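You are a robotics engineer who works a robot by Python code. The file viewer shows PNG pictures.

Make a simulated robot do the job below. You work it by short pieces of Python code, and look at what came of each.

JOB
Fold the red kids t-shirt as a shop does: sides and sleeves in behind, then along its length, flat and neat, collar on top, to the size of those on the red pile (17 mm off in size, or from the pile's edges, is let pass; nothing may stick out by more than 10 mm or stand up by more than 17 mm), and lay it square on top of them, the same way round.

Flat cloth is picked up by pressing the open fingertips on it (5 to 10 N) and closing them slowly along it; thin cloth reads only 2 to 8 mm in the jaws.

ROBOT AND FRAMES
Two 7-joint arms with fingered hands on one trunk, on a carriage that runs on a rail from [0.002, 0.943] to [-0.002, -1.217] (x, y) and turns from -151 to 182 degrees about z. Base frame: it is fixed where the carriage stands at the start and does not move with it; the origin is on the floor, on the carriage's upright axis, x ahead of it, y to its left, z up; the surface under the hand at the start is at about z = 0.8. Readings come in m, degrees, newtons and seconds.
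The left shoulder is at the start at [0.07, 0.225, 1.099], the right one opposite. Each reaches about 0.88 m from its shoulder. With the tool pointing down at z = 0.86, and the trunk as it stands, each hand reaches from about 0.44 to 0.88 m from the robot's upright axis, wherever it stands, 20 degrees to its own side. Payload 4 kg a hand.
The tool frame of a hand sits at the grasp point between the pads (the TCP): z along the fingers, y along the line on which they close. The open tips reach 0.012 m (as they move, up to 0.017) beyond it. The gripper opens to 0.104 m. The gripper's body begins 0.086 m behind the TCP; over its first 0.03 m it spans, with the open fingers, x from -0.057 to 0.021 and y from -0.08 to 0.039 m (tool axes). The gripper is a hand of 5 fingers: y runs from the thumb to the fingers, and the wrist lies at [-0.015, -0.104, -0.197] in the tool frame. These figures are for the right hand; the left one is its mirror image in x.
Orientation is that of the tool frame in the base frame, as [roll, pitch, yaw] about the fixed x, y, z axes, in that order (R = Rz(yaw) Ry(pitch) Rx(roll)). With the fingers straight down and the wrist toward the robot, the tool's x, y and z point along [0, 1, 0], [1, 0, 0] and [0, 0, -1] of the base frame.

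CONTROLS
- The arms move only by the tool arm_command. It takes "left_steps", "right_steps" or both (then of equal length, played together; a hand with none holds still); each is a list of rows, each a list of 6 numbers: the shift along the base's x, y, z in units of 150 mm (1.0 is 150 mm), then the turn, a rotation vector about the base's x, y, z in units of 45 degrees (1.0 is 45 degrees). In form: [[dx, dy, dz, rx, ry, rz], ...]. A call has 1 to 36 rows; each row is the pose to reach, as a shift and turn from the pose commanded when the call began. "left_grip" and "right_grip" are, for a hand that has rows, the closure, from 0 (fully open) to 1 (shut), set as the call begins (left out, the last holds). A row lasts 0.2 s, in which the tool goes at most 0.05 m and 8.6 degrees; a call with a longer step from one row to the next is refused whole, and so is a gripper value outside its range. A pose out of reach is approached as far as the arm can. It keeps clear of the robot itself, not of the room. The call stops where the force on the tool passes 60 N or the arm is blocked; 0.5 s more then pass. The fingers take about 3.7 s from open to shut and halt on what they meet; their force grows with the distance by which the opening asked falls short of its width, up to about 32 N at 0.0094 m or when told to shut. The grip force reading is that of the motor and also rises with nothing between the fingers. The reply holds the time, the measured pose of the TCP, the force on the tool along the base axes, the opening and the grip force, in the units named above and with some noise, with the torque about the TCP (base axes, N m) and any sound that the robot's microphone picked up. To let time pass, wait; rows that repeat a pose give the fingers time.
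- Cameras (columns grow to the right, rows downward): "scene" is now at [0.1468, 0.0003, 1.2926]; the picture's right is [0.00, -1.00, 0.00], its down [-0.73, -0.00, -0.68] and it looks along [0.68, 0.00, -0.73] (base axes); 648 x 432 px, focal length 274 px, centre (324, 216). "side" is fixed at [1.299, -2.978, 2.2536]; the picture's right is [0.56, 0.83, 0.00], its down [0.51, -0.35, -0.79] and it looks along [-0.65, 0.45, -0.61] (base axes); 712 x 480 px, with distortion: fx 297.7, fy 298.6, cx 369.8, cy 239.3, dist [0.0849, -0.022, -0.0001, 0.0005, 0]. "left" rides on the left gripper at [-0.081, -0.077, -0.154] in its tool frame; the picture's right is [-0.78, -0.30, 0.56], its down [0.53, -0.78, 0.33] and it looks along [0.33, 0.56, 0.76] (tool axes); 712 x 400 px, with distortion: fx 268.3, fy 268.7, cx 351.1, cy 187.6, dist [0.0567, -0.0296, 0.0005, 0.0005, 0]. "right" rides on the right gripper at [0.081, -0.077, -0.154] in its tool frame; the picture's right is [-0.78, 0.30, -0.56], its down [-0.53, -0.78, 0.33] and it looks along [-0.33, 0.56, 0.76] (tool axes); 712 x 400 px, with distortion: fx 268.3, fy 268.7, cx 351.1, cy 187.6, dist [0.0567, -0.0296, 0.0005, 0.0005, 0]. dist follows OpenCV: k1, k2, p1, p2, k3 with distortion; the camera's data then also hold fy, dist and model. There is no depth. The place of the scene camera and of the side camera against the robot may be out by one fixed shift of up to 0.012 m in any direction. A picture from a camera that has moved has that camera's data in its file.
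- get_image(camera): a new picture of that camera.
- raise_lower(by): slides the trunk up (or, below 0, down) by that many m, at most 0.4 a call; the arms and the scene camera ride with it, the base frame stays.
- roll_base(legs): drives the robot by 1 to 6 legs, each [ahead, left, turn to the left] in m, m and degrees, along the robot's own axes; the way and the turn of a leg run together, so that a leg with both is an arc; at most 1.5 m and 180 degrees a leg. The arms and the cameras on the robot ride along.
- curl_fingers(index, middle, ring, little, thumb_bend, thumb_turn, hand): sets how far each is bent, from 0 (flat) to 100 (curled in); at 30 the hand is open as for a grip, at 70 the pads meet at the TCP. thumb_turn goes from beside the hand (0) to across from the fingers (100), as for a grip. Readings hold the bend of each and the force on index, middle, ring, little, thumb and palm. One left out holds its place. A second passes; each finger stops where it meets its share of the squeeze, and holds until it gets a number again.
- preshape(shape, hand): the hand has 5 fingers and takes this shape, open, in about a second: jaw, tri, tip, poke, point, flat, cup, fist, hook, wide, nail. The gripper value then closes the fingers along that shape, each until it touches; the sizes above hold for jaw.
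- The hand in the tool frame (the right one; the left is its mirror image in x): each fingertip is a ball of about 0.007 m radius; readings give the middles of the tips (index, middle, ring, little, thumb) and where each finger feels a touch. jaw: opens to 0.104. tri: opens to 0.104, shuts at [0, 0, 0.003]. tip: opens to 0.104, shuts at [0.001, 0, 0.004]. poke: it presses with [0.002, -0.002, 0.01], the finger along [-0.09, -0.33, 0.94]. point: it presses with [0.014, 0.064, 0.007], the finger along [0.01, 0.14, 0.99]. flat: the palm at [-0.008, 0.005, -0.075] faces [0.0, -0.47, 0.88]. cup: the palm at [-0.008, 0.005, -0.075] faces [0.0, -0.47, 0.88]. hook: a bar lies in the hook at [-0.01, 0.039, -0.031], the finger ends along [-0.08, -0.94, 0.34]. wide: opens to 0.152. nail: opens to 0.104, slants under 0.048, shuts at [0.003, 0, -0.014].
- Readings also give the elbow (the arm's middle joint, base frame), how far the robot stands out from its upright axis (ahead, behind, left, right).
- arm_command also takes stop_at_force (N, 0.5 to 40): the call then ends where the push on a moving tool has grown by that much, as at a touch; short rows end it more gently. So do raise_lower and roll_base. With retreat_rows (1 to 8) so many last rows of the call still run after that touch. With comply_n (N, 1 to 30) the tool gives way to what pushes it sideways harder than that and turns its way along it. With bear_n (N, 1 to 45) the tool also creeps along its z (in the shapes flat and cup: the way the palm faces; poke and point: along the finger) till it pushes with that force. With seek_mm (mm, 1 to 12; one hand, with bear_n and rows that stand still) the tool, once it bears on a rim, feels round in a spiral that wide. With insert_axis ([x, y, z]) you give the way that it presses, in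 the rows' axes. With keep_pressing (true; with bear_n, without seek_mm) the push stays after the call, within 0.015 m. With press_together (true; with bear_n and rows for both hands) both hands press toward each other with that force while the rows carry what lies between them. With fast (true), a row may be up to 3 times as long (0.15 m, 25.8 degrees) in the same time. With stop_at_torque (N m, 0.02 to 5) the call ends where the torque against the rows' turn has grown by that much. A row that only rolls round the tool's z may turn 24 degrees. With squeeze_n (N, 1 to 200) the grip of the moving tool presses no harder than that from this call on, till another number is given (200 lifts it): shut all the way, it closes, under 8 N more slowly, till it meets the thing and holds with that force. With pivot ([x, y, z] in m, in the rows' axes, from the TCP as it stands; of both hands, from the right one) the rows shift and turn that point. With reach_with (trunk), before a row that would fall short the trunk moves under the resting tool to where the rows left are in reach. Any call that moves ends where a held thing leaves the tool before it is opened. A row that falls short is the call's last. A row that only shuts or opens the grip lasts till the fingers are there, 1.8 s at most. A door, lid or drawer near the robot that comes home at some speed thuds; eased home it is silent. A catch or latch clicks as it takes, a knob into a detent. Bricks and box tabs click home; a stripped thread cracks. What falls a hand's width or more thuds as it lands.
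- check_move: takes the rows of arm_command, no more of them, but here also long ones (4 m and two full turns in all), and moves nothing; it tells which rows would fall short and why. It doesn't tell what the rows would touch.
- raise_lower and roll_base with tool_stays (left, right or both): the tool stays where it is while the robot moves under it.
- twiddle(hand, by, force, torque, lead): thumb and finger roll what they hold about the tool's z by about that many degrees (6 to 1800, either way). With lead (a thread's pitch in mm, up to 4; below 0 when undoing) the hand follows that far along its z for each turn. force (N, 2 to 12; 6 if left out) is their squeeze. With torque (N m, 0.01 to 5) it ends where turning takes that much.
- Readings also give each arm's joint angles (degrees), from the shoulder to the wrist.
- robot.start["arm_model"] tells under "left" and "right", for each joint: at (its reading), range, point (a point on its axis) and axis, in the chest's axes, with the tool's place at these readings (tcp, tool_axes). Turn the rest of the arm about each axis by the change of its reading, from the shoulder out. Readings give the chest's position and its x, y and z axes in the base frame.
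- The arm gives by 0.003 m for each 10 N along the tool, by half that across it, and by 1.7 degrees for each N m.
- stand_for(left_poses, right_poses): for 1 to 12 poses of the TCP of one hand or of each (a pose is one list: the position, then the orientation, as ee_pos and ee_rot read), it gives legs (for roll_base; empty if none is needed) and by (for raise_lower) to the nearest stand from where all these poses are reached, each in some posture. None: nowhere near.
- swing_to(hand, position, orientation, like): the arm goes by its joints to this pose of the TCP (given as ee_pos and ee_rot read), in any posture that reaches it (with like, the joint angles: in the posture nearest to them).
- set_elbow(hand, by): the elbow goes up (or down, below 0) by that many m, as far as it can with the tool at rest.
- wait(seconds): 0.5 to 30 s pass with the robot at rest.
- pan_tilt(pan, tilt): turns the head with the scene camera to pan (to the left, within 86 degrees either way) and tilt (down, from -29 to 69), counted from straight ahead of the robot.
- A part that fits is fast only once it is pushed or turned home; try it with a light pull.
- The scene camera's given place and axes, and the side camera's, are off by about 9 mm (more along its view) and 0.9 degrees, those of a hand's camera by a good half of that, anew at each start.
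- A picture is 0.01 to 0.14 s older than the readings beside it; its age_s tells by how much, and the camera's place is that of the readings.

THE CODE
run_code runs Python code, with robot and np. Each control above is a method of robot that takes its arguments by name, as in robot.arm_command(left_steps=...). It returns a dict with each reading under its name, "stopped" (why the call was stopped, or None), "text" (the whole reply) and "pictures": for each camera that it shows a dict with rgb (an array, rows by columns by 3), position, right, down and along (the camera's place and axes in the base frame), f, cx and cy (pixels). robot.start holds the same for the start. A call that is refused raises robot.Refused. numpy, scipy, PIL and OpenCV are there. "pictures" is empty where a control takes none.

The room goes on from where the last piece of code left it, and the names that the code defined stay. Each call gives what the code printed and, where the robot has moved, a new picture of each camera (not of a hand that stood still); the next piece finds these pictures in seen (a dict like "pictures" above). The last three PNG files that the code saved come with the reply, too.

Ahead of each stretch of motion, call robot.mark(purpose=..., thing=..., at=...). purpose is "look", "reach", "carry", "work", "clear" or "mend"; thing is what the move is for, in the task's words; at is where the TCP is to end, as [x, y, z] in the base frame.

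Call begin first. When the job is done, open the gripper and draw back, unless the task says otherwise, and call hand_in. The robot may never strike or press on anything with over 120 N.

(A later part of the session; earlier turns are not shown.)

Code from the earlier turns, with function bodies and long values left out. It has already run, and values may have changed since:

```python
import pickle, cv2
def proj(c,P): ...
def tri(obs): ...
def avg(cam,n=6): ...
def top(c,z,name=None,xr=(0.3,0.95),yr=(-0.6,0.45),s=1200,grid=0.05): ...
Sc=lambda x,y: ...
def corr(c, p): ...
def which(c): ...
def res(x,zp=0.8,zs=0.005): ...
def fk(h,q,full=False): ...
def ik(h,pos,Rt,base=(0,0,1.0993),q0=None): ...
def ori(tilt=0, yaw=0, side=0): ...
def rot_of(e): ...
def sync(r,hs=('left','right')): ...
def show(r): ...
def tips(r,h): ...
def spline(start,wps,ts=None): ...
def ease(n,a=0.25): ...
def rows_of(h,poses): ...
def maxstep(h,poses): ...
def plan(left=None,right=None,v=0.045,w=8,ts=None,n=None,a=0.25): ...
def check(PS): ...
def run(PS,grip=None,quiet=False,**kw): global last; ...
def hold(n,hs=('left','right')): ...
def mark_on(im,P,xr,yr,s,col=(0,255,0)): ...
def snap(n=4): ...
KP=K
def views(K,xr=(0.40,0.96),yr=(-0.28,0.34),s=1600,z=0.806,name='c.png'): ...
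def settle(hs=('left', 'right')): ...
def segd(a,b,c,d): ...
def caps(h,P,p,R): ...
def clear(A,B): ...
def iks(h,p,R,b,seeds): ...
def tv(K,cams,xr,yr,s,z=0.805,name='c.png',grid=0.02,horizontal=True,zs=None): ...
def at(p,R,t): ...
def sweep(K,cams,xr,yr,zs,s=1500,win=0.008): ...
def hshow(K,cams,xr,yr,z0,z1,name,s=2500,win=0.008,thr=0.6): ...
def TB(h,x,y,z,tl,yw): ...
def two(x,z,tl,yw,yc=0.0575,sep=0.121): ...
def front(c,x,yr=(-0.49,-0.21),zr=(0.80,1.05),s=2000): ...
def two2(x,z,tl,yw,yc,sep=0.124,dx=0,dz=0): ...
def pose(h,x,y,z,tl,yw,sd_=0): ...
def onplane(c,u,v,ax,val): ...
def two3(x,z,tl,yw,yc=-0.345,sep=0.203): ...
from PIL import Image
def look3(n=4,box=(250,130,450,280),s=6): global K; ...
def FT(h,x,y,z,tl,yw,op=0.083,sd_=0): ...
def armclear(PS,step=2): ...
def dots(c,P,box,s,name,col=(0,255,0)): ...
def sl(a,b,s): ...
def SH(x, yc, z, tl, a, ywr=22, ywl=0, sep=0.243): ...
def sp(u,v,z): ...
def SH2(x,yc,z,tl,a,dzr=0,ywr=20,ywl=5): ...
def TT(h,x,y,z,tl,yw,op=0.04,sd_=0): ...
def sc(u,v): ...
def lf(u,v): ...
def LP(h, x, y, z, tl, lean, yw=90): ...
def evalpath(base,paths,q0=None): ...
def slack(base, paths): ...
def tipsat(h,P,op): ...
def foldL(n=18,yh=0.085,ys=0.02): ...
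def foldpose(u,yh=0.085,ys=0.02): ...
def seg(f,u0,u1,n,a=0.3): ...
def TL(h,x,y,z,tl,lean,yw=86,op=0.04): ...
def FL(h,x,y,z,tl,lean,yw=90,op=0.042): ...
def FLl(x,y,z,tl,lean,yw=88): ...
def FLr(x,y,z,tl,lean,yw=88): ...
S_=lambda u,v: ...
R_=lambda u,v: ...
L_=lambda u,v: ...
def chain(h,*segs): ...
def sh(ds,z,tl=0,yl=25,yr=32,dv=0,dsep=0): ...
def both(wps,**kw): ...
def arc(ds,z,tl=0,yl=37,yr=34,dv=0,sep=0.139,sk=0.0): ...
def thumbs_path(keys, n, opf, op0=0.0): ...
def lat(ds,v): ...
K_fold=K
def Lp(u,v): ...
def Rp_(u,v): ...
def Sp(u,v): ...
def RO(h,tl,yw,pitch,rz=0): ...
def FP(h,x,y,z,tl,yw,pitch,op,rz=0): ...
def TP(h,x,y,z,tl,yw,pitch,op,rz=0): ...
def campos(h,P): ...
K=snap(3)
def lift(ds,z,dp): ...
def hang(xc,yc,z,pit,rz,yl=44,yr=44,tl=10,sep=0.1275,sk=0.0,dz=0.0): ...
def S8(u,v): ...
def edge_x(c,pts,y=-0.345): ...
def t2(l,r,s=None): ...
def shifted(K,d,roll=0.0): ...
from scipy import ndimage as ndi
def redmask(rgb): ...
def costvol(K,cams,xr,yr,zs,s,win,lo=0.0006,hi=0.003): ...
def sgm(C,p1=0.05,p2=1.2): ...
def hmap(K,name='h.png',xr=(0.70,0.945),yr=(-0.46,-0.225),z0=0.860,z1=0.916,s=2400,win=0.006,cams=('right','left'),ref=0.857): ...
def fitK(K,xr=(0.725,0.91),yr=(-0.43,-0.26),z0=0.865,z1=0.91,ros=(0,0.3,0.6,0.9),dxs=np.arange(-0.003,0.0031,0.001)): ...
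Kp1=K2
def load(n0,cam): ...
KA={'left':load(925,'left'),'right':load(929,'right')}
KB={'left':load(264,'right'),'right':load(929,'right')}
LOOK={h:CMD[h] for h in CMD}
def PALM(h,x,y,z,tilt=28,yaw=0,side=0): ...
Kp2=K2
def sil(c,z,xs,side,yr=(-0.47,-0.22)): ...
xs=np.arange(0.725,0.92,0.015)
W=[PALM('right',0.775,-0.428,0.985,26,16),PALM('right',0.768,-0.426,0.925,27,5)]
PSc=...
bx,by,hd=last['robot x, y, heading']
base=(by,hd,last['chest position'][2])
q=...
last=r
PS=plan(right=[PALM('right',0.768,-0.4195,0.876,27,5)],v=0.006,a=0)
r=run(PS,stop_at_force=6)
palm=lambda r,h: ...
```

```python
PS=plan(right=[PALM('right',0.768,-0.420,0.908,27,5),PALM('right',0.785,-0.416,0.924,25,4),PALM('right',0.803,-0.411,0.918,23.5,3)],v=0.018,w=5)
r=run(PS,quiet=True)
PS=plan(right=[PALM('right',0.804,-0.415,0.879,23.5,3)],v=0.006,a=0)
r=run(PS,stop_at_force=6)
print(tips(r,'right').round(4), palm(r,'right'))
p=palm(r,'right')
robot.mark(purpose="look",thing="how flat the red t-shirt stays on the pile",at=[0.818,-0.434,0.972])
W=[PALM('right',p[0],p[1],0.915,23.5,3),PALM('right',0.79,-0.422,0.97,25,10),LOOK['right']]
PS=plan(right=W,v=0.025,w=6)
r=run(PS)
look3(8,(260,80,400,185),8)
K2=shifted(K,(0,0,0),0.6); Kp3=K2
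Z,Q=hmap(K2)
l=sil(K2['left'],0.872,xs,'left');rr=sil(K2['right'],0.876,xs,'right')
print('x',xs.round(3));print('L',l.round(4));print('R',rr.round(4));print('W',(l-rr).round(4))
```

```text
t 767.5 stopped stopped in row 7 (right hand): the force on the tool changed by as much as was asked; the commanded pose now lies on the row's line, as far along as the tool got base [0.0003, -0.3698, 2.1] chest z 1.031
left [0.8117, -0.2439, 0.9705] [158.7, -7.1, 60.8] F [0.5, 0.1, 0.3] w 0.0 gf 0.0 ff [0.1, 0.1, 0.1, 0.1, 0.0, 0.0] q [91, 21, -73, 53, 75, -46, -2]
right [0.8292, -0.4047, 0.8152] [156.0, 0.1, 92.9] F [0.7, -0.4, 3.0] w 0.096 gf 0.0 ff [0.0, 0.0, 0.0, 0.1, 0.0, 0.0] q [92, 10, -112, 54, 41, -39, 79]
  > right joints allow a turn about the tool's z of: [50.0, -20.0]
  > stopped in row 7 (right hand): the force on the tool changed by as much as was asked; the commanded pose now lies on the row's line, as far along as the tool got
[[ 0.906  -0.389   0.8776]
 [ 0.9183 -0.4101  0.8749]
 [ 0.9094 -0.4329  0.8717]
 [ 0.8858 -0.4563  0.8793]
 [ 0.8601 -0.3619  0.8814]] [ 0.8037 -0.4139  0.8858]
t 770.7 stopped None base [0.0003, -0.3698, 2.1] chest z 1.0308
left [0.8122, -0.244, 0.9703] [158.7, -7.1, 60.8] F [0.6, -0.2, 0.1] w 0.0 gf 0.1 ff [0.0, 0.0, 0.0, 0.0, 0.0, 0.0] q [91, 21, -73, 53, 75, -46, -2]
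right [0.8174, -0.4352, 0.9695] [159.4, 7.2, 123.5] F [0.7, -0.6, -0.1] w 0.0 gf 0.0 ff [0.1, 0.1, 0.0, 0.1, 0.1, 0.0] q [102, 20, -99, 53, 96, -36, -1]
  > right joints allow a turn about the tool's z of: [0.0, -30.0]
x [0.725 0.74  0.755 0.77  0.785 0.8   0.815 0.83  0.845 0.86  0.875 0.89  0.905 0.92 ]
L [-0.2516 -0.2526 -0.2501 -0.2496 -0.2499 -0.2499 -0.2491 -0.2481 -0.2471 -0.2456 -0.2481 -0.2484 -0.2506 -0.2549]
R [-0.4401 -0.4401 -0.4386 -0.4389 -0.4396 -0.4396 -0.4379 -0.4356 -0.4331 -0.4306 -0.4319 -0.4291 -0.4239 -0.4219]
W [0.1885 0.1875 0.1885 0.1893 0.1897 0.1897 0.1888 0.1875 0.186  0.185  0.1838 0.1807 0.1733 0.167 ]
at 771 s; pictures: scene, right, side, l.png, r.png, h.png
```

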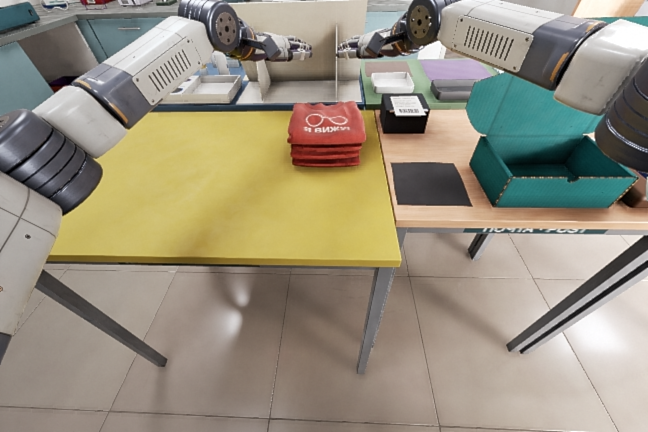

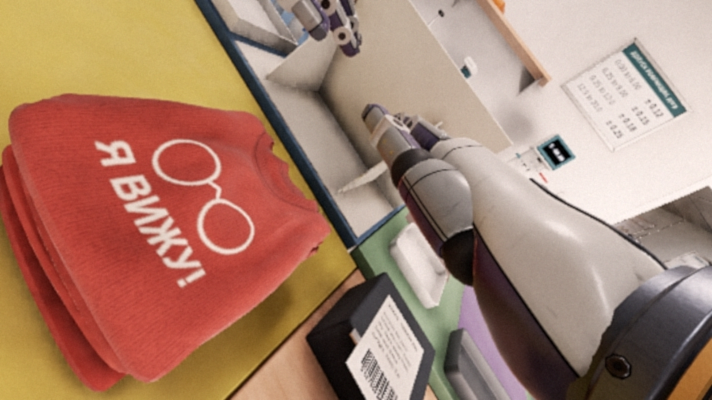

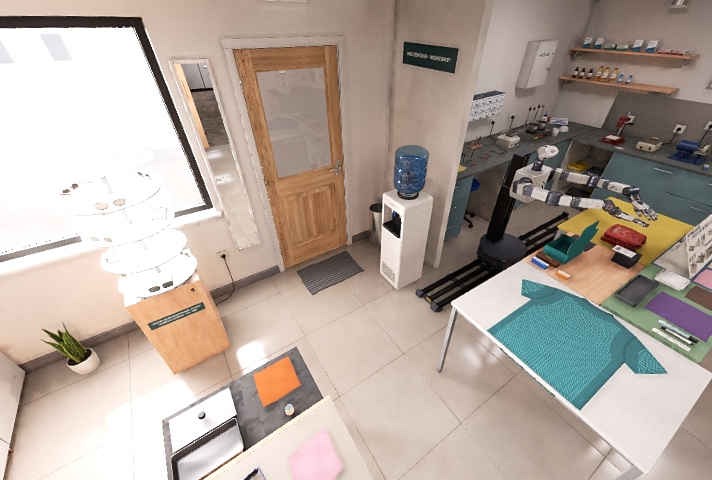

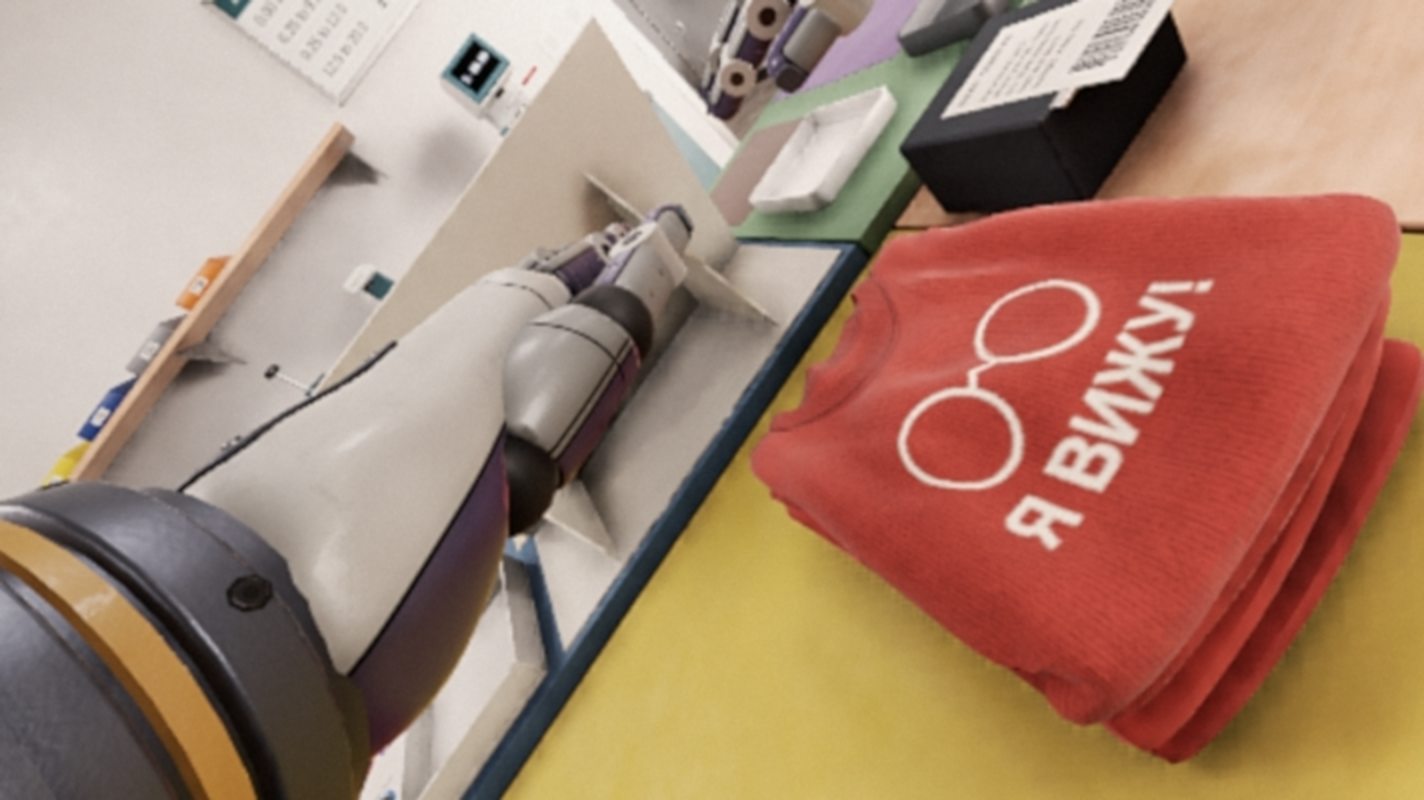

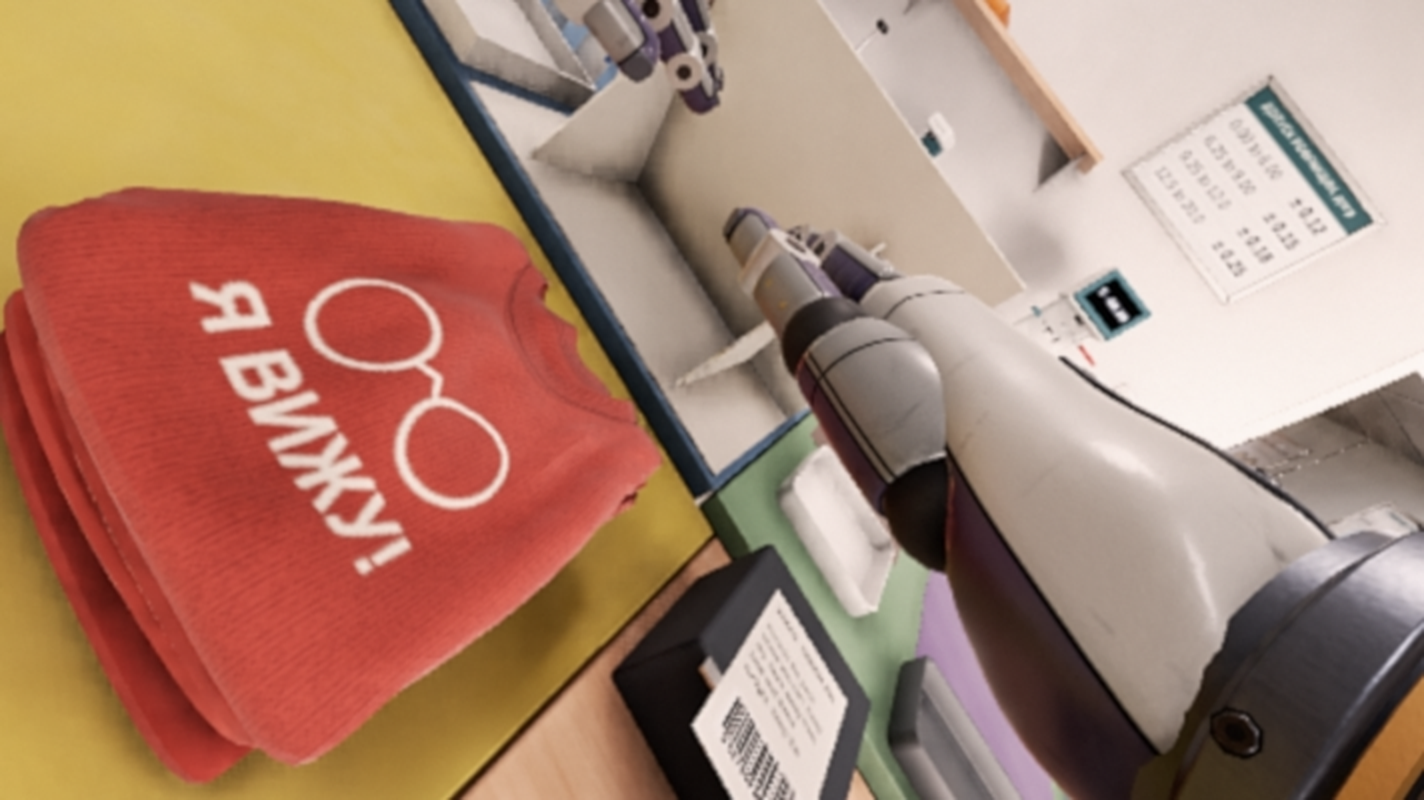

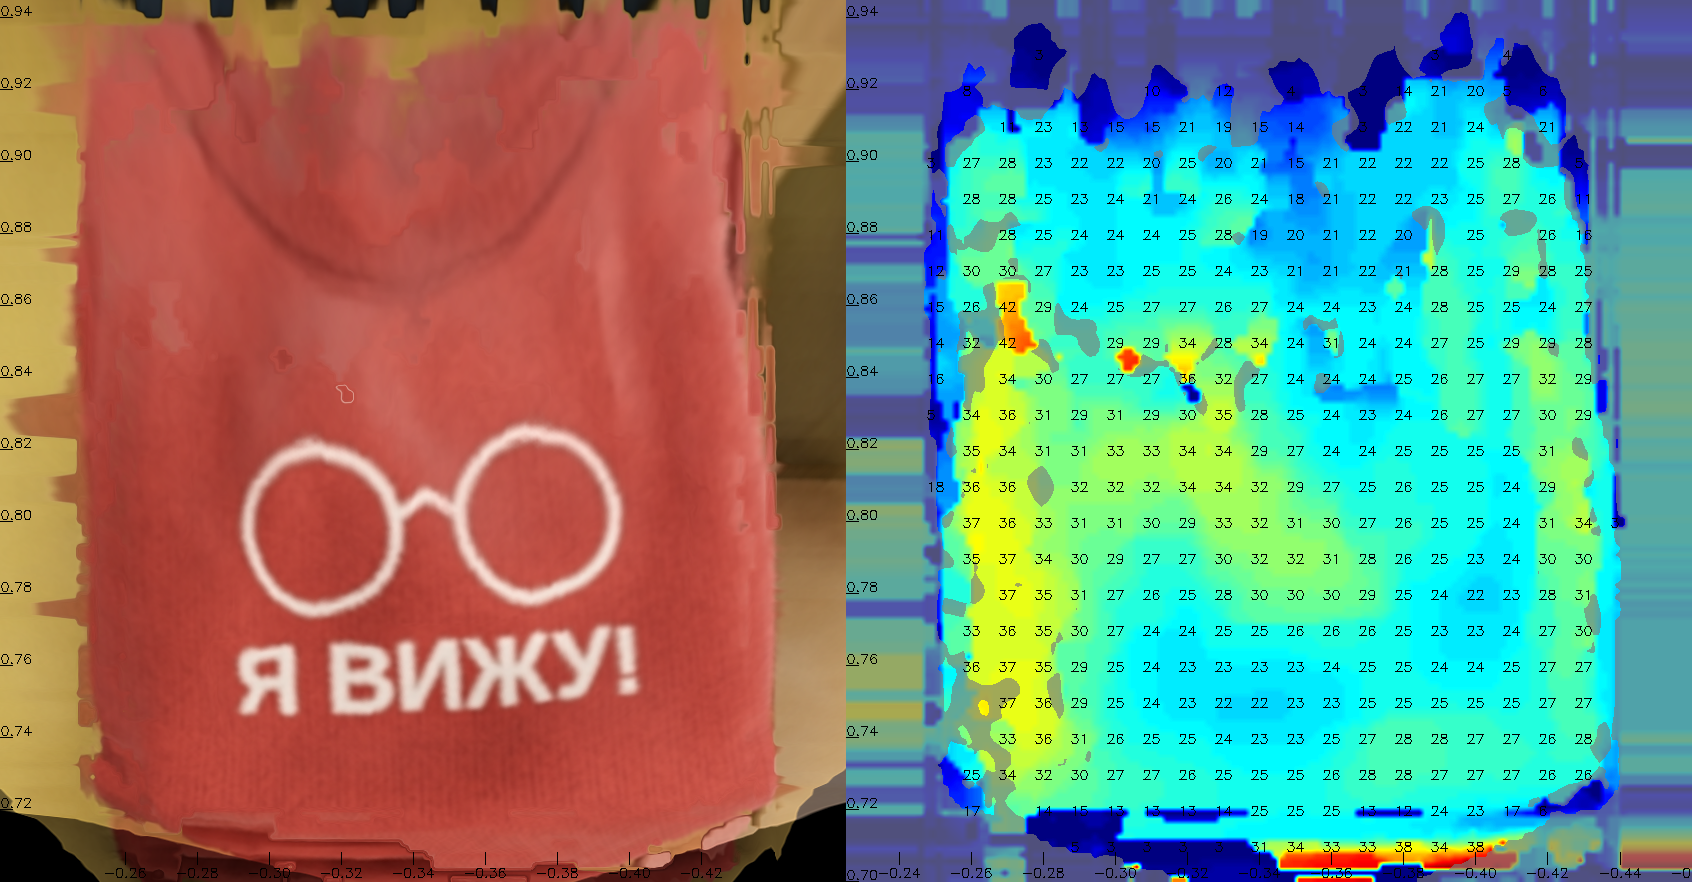

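```python
cands={'264':load(264,'right'),'573':load(573,'right'),'140':load(140,'right'),'250':load(250,'right'),'2056':load(2056,'right'),'1998':load(1998,'right'),'KPr':KP['right'],'Kfr':K_fold['right']}
ims=[]
for k,c in cands.items():
    im=top(c,0.853,xr=(0.68,0.98),yr=(-0.47,-0.21),s=1800,grid=0.02); cv2.putText(im,k+' '+str(np.round(c['position'],2)),(60,15),0,.5,(0,0,0),2); ims.append(im)
Image.fromarray(np.vstack([np.hstack(ims[:4]),np.hstack(ims[4:])])).save('c.png')
tv(Kp3,['left','right','scene'],(0.69,0.96),(-0.46,-0.22),2600,z=0.877,name='b.png',grid=0.01)
```

```text
264 right 5
573 right 5
140 right 5
250 right 5
2056 right 14
1998 right 4
at 771 s; pictures: c.png, b.png
```

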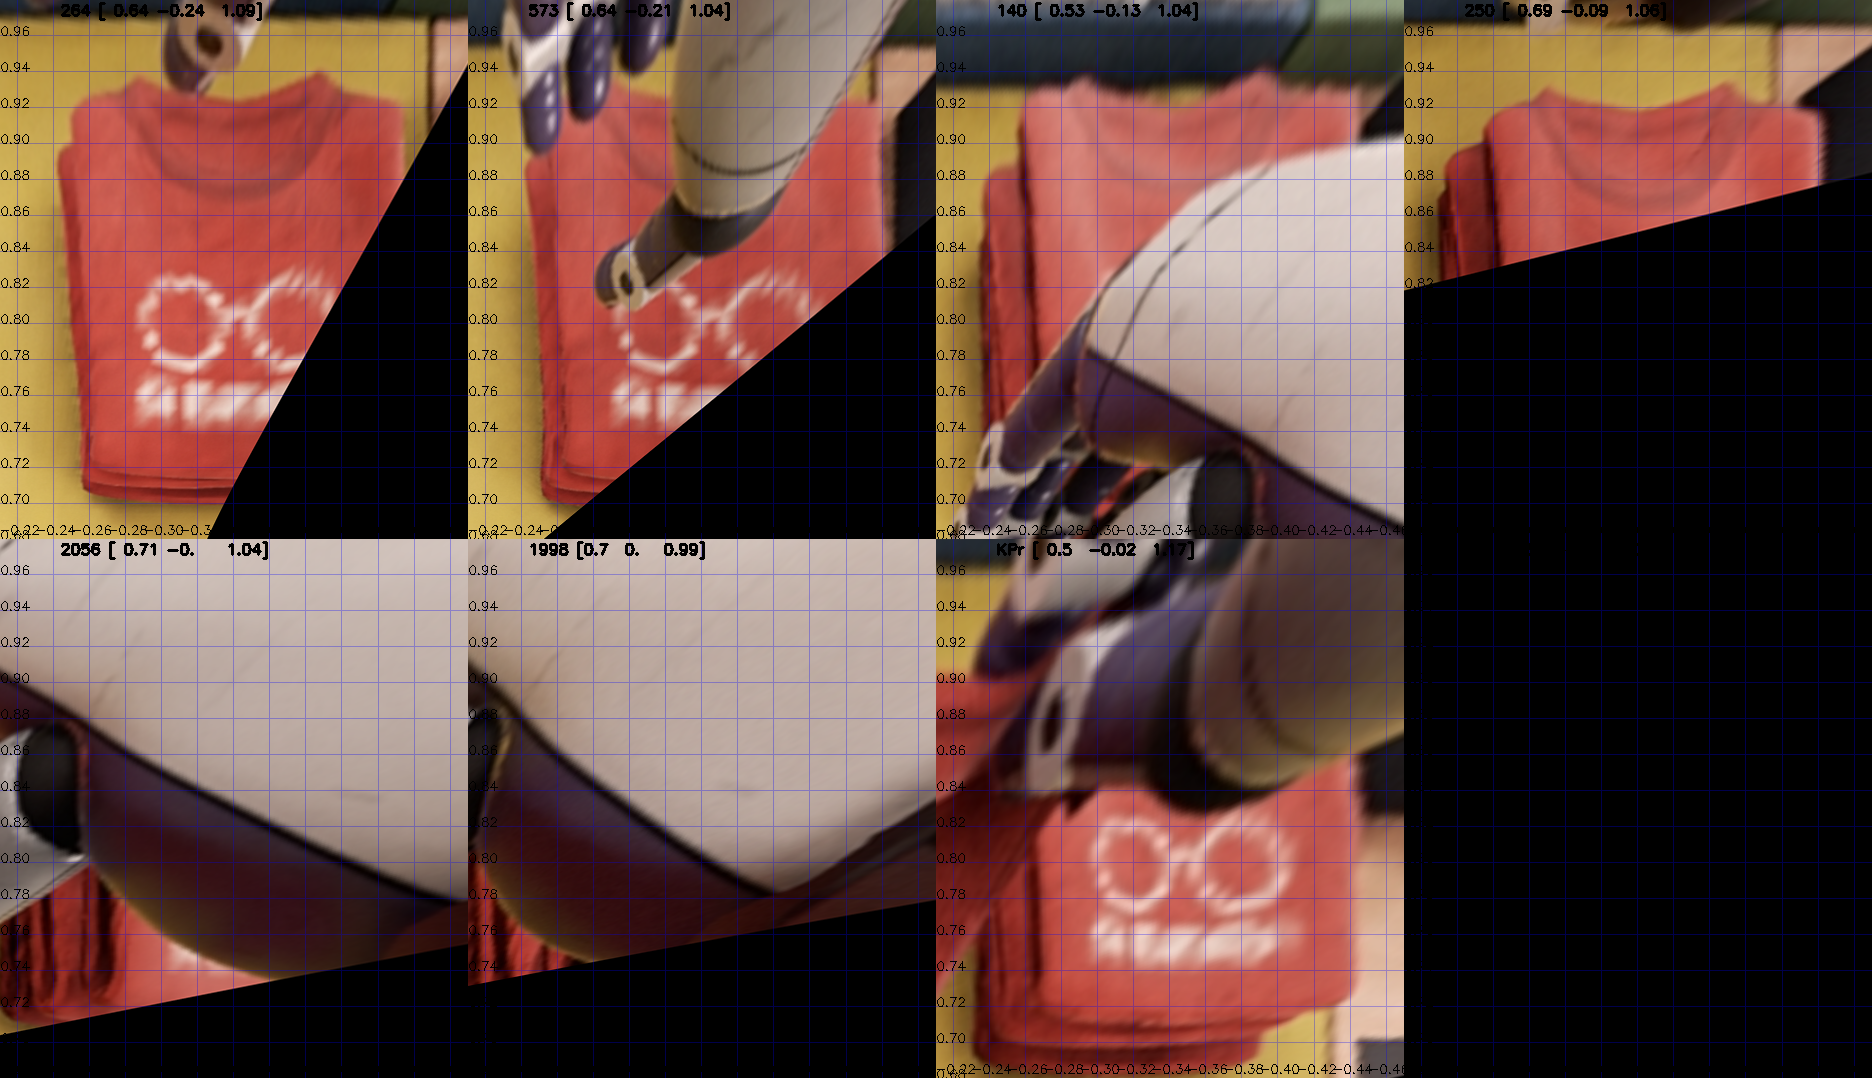

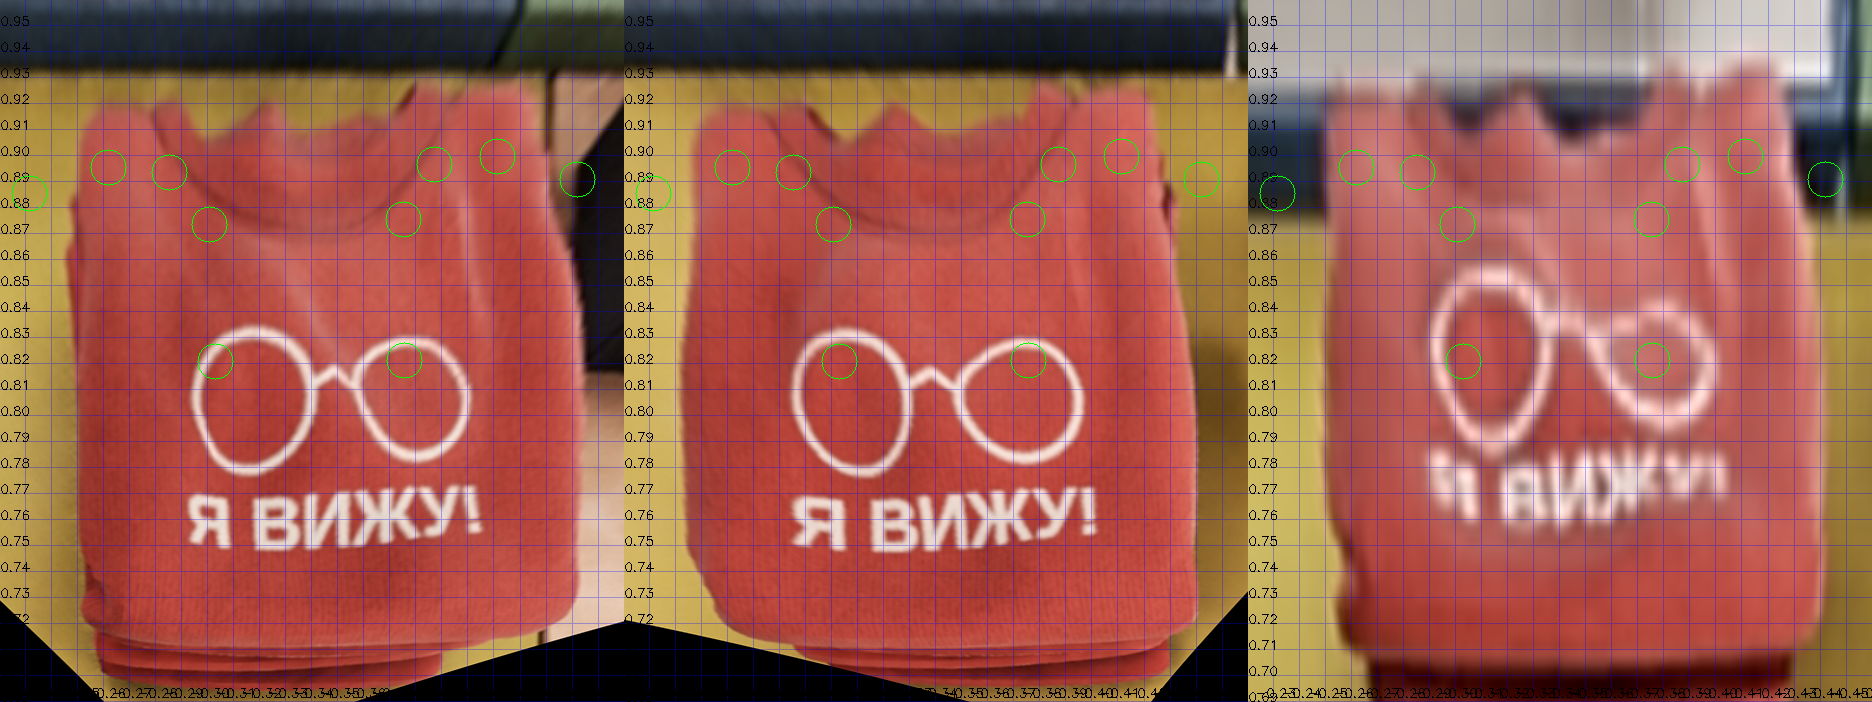

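```python
segs=[([PALM('left',0.715,-0.260,0.975,27,-14),PALM('left',0.682,-0.267,0.918,26.5,-4)],dict(v=0.035,w=7)),
      ([PALM('left',0.682,-0.272,0.872,26.5,-4)],dict(v=0.012)),
      ([PALM('left',0.735,-0.265,0.915,26,-2)],dict(v=0.02)),
      ([PALM('left',0.735,-0.269,0.872,26,-2)],dict(v=0.012)),
      ([PALM('left',0.725,-0.330,0.915,26,-8)],dict(v=0.025)),
      ([PALM('left',0.725,-0.330,0.872,26,-8)],dict(v=0.012))]
PSc=chain('left',*segs); check(PSc); print(armclear(PSc,3))
q=np.array(last['left_joint angles'],float)
for P in PSc['left'][::3]:
    q,e,PP=ik('left',P[0],P[1],base,q); print(q.round(),round(e,4),np.array(PP)[[3,5]].round(2).tolist(),campos('left',P).round(3))
print(robot.start['arm_model']['left'] if False else '')
```

```text
31 rows: every row is in reach
left fingertips at the last pose, as now bent (base frame): [[0.827, -0.365, 0.865], [0.839, -0.343, 0.865], [0.833, -0.32, 0.865], [0.812, -0.295, 0.867], [0.777, -0.386, 0.868]]
[np.float64(0.105), np.float64(0.094), np.float64(0.124), np.float64(0.144), np.float64(0.15), np.float64(0.109), np.float64(0.115), np.float64(0.138), np.float64(0.098), np.float64(0.105), np.float64(0.126), np.float64(0.126)]
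[ 90.  23. -74.  59.  71. -45.   6.] 0.0001 [[0.38, -0.02, 1.04], [0.65, -0.17, 1.11]] [ 0.645 -0.271  1.07 ]
[ 76.  28. -68.  85.  35. -53.  45.] 0.0003 [[0.36, 0.01, 0.96], [0.57, -0.21, 1.04]] [ 0.589 -0.318  1.011]
[ 69.  27. -69.  93.  18. -65.  62.] 0.0001 [[0.35, 0.01, 0.92], [0.53, -0.25, 0.98]] [ 0.567 -0.348  0.952]
[ 66.  27. -70.  92.  15. -63.  64.] 0.0 [[0.34, 0.01, 0.91], [0.53, -0.25, 0.95]] [ 0.567 -0.351  0.923]
[ 65.  26. -71.  90.  14. -61.  64.] 0.0 [[0.34, 0.0, 0.91], [0.54, -0.25, 0.94]] [ 0.575 -0.353  0.912]
[ 70.  22. -69.  80.  18. -59.  60.] 0.0001 [[0.36, -0.02, 0.93], [0.58, -0.25, 0.97]] [ 0.616 -0.351  0.944]
[ 70.  22. -70.  78.  18. -58.  60.] 0.0 [[0.36, -0.02, 0.92], [0.58, -0.25, 0.96]] [ 0.624 -0.352  0.934]
[ 67.  21. -70.  77.  15. -56.  62.] 0.0 [[0.36, -0.03, 0.91], [0.58, -0.26, 0.93]] [ 0.624 -0.354  0.907]
[ 71.  17. -71.  77.  19. -57.  58.] 0.0 [[0.37, -0.05, 0.93], [0.58, -0.29, 0.97]] [ 0.609 -0.394  0.942]
[ 70.  16. -71.  77.  18. -57.  59.] 0.0 [[0.37, -0.06, 0.92], [0.58, -0.3, 0.96]] [ 0.605 -0.403  0.934]
[ 68.  16. -72.  75.  15. -54.  60.] 0.0 [[0.37, -0.06, 0.91], [0.58, -0.3, 0.93]] [ 0.605 -0.403  0.907]
at 771 s; pictures: scene, side
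```

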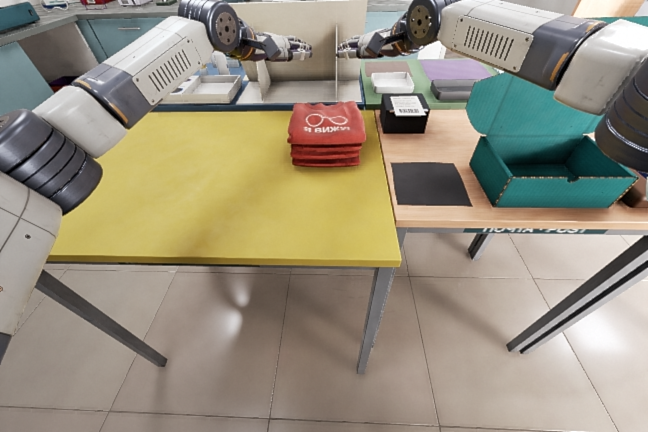

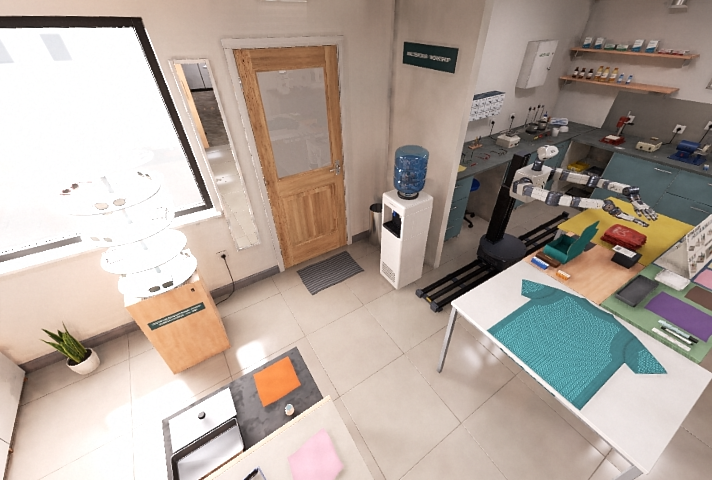

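```python
robot.mark(purpose="work",thing="pat the folded red t-shirt's left edge and middle flat",at=[0.765,-0.28,0.81])
r=run(plan(left=segs[0][0],v=0.035,w=7),quiet=True)
r=run(plan(left=segs[1][0],v=0.006,a=0),stop_at_force=5)
print(tips(r,'left').round(4), palm(r,'left'))
look3(3,(260,80,400,185),8)
```

```text
t 775.0 stopped stopped in row 8 (left hand): the force on the tool changed by as much as was asked; the commanded pose now lies on the row's line, as far along as the tool got base [0.0003, -0.3698, 2.1] chest z 1.0303
left [0.711, -0.2811, 0.8119] [152.4, 0.1, 86.1] F [1.0, 0.5, 3.5] w 0.096 gf 0.0 ff [0.0, 0.0, 0.0, 0.1, 0.0, 0.1] q [70, 28, -77, 92, 14, -60, 70]
right [0.8167, -0.435, 0.9698] [159.4, 7.2, 123.4] F [0.6, -0.8, 0.2] w 0.0 gf 0.0 ff [0.1, 0.0, 0.0, 0.0, 0.0, 0.0] q [102, 20, -99, 53, 96, -36, -1]
  > left joints allow a turn about the tool's z of: [50.0, -150.0]
  > stopped in row 8 (left hand): the force on the tool changed by as much as was asked; the commanded pose now lies on the row's line, as far along as the tool got
[[ 0.7837 -0.2987  0.8789]
 [ 0.7975 -0.2767  0.8796]
 [ 0.788  -0.2536  0.8796]
 [ 0.7655 -0.2298  0.8791]
 [ 0.7373 -0.3225  0.8799]] [ 0.6813 -0.2709  0.8807]
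at 775 s; pictures: scene, left, side, a.png, l.png, r.png
```

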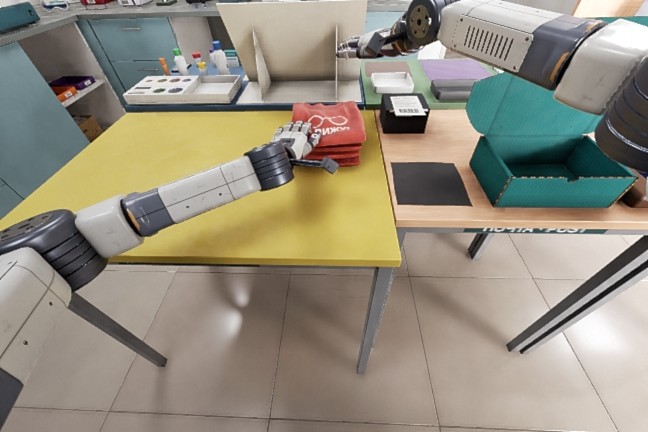

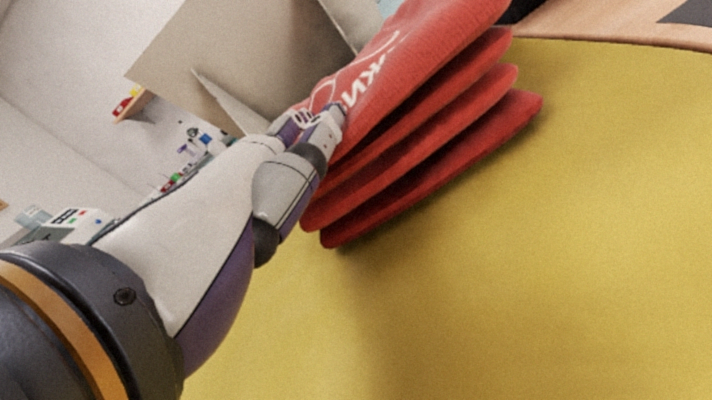

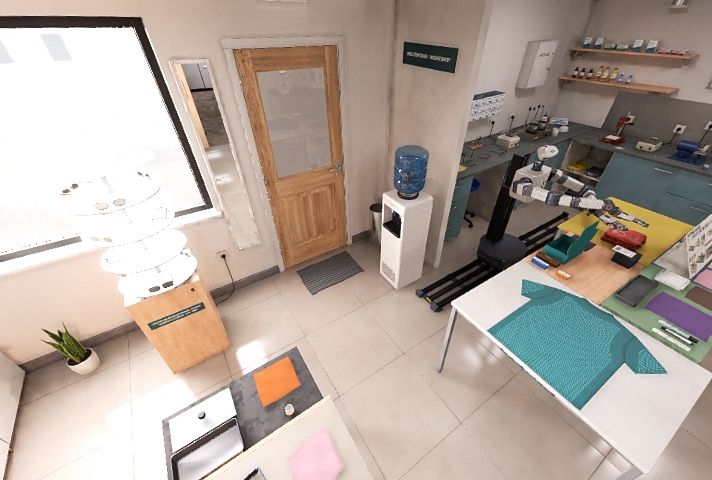

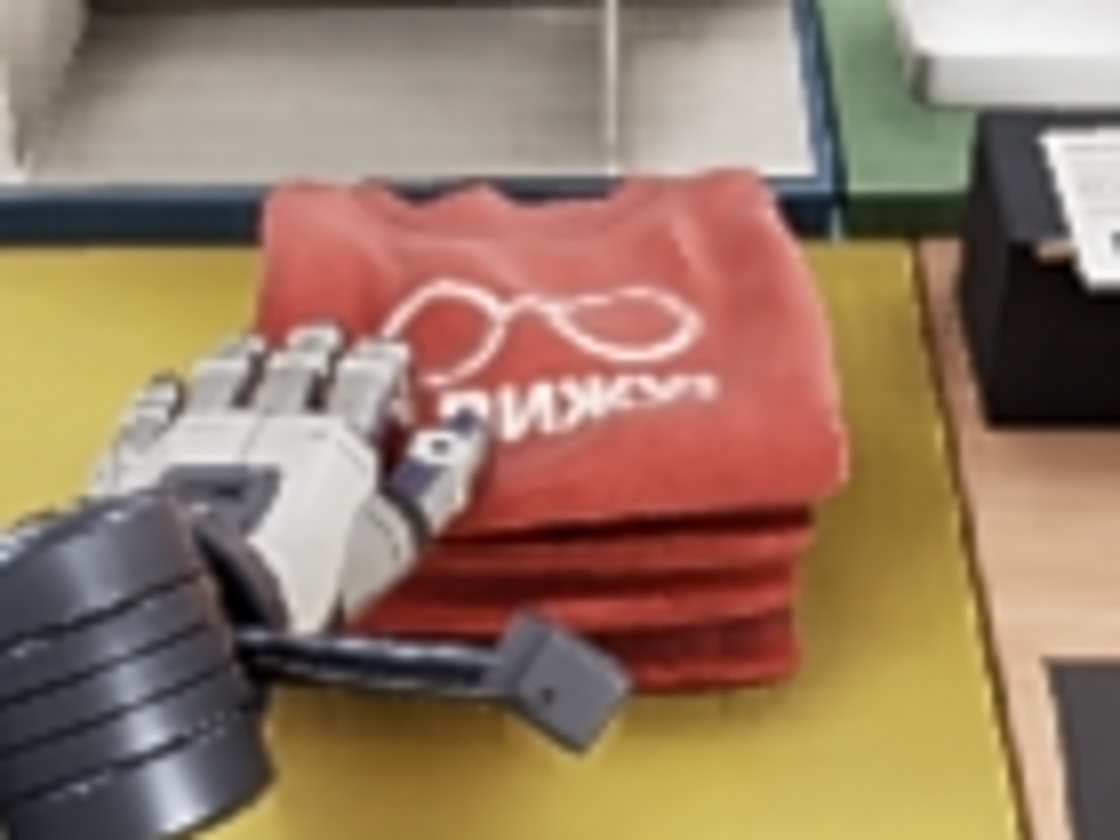

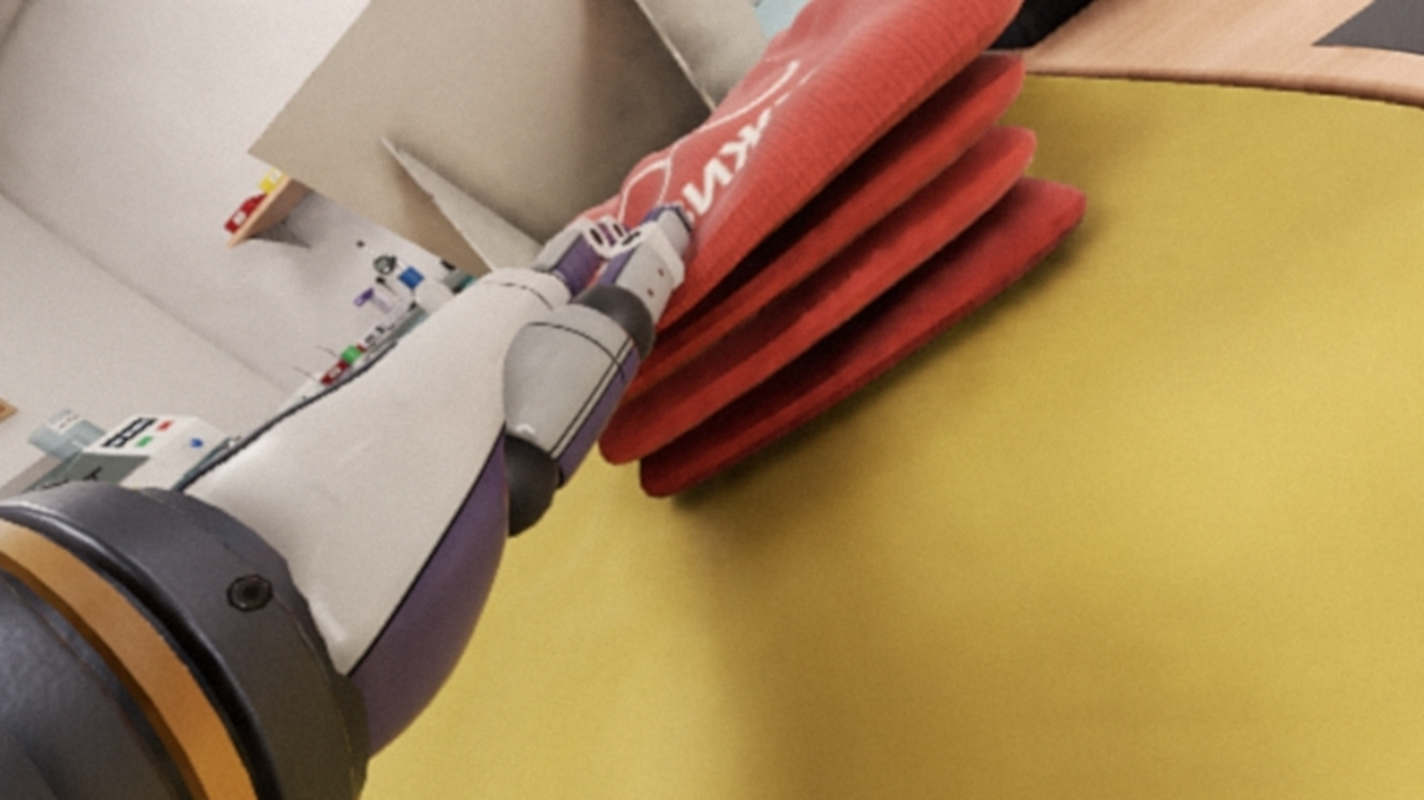

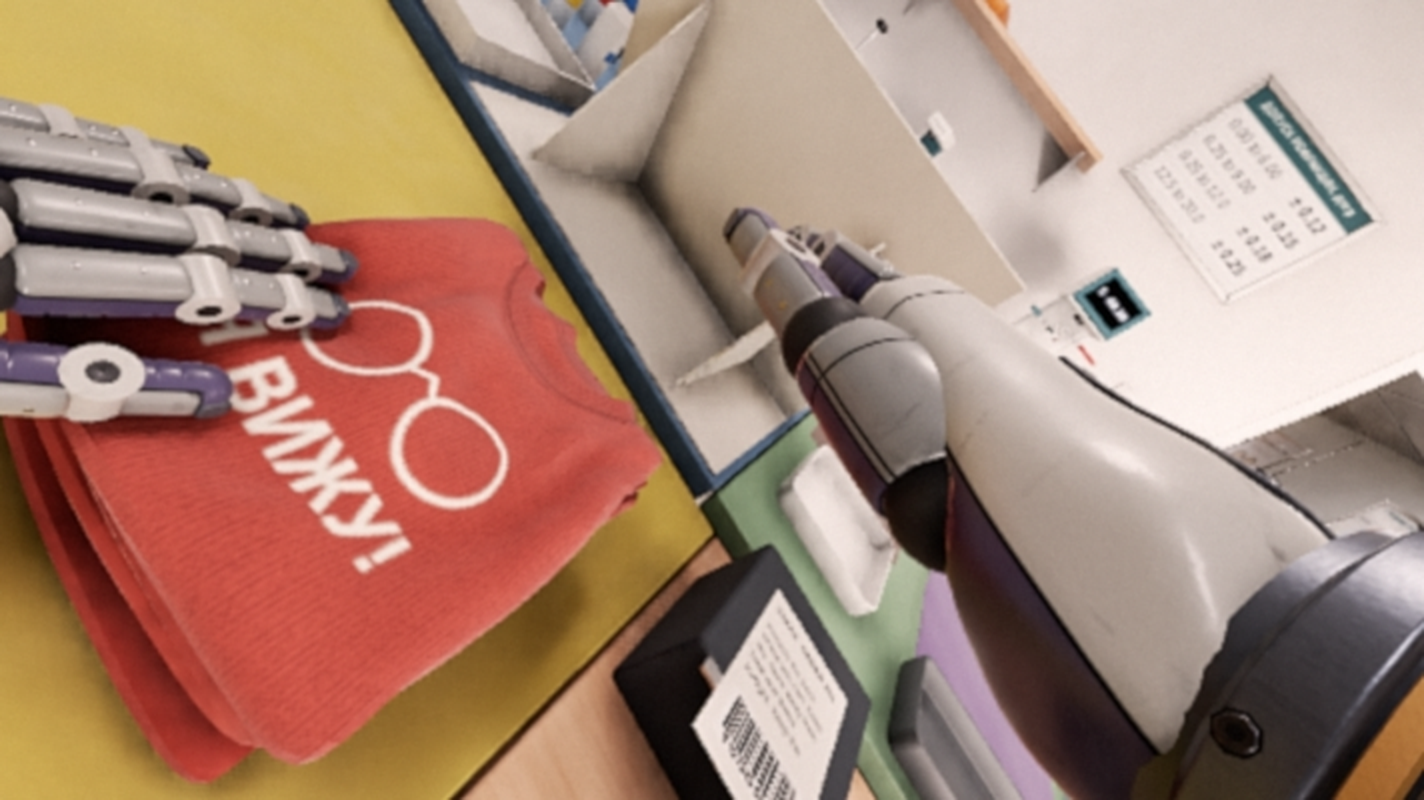

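```python
p=palm(last,'left')
r=run(plan(left=[PALM('left',p[0],p[1],0.905,26.5,-4),PALM('left',0.71,-0.267,0.92,25,-3),PALM('left',0.738,-0.264,0.913,23.5,-2)],v=0.02,w=5),quiet=True)
r=run(plan(left=[PALM('left',0.738,-0.268,0.877,23.5,-2)],v=0.006,a=0),stop_at_force=5)
print(tips(r,'left').round(4), palm(r,'left'))
p=palm(last,'left')
r=run(plan(left=[PALM('left',p[0],p[1],0.908,23.5,-2),PALM('left',0.732,-0.295,0.922,23.5,-5),PALM('left',0.728,-0.322,0.912,23.5,-8)],v=0.02,w=5),quiet=True)
r=run(plan(left=[PALM('left',0.728,-0.322,0.877,23.5,-8)],v=0.006,a=0),stop_at_force=5)
print(tips(r,'left').round(4), palm(r,'left'))
p=palm(last,'left')
robot.mark(purpose="look",thing="how flat the red t-shirt stays on the pile",at=[0.812,-0.244,0.972])
PS=plan(left=[PALM('left',p[0],p[1],0.915,23.5,-8),PALM('left',0.745,-0.285,0.965,24,-14),LOOK['left']],v=0.028,w=6)
print(armclear(PS))
assert min(armclear(PS))>0.02
r=run(PS)
look3(8,(260,80,400,185),8)
K2=shifted(K,(0,0,0),0.6); Kp4=K2
Z,Q=hmap(K2,win=0.008)
l=sil(K2['left'],0.872,xs,'left');rr=sil(K2['right'],0.876,xs,'right')
print('x',xs.round(3));print('L',l.round(4));print('R',rr.round(4));print('W',(l-rr).round(4))
```

```text
t 778.8 stopped stopped in row 7 (left hand): the force on the tool changed by as much as was asked; the commanded pose now lies on the row's line, as far along as the tool got base [0.0003, -0.3698, 2.1] chest z 1.0307
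left [0.7637, -0.2757, 0.8172] [156.4, 0.1, 88.1] F [1.4, 0.3, 3.4] w 0.096 gf 0.1 ff [0.0, 0.0, 0.0, 0.0, 0.0, 0.0] q [73, 22, -76, 76, 22, -56, 63]
right [0.8166, -0.4349, 0.9698] [159.4, 7.2, 123.4] F [0.6, -0.8, 0.3] w 0.0 gf 0.1 ff [0.1, 0.1, 0.0, 0.1, 0.1, 0.0] q [102, 20, -99, 53, 95, -36, -1]
  > left joints allow a turn about the tool's z of: [40.0, -90.0]
  > stopped in row 7 (left hand): the force on the tool changed by as much as was asked; the commanded pose now lies on the row's line, as far along as the tool got
[[ 0.8406 -0.2899  0.8788]
 [ 0.8532 -0.268   0.8784]
 [ 0.8448 -0.2457  0.8782]
 [ 0.821  -0.2227  0.8807]
 [ 0.7956 -0.3174  0.8837]] [ 0.7385 -0.2667  0.8879]
t 782.3 stopped stopped in row 6 (left hand): the force on the tool changed by as much as was asked; the commanded pose now lies on the row's line, as far along as the tool got base [0.0003, -0.3698, 2.1] chest z 1.0308
left [0.7516, -0.3339, 0.819] [156.4, -0.3, 81.8] F [1.3, 0.0, 3.3] w 0.0 gf 0.2 ff [0.0, 0.0, 0.0, 0.0, 0.1, 0.1] q [74, 18, -76, 76, 23, -55, 60]
right [0.8167, -0.435, 0.9697] [159.4, 7.2, 123.4] F [0.6, -0.3, 0.0] w 0.0 gf 0.2 ff [0.1, 0.0, 0.0, 0.0, 0.0, 0.0] q [102, 20, -99, 53, 95, -36, -1]
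  > left joints allow a turn about the tool's z of: [40.0, -90.0]
  > stopped in row 6 (left hand): the force on the tool changed by as much as was asked; the commanded pose now lies on the row's line, as far along as the tool got
[[ 0.8272 -0.357   0.8787]
 [ 0.8413 -0.336   0.8798]
 [ 0.8352 -0.3133  0.8817]
 [ 0.8131 -0.2881  0.881 ]
 [ 0.7778 -0.3792  0.8845]] [ 0.7275 -0.3227  0.8898]
[np.float64(0.102), np.float64(0.071), np.float64(0.066), np.float64(0.081), np.float64(0.106), np.float64(0.111)]
t 785.5 stopped None base [0.0003, -0.3698, 2.1] chest z 1.0318
left [0.8113, -0.2437, 0.9698] [160.0, -6.6, 60.7] F [0.3, -0.2, -0.1] w 0.0 gf 0.1 ff [0.1, 0.0, 0.0, 0.1, 0.0, 0.1] q [89, 20, -69, 52, 73, -49, -4]
right [0.8173, -0.4349, 0.9695] [159.4, 7.2, 123.4] F [0.9, -0.6, 0.0] w 0.0 gf 0.1 ff [0.0, 0.0, 0.1, 0.0, 0.1, 0.0] q [102, 20, -99, 53, 95, -35, -1]
  > left joints allow a turn about the tool's z of: [30.0, -90.0]
x [0.725 0.74  0.755 0.77  0.785 0.8   0.815 0.83  0.845 0.86  0.875 0.89  0.905 0.92 ]
L [-0.2516 -0.2526 -0.2499 -0.2491 -0.2499 -0.2494 -0.2491 -0.2484 -0.2471 -0.2456 -0.2481 -0.2476 -0.2499 -0.2529]
R [-0.4404 -0.4409 -0.4389 -0.4394 -0.4396 -0.4396 -0.4379 -0.4359 -0.4331 -0.4304 -0.4324 -0.4294 -0.4236 -0.4221]
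W [0.1887 0.1883 0.189  0.1902 0.1897 0.1902 0.1888 0.1875 0.186  0.1848 0.1842 0.1818 0.1738 0.1692]
at 785 s; pictures: scene, left, side, l.png, r.png, h.png
```

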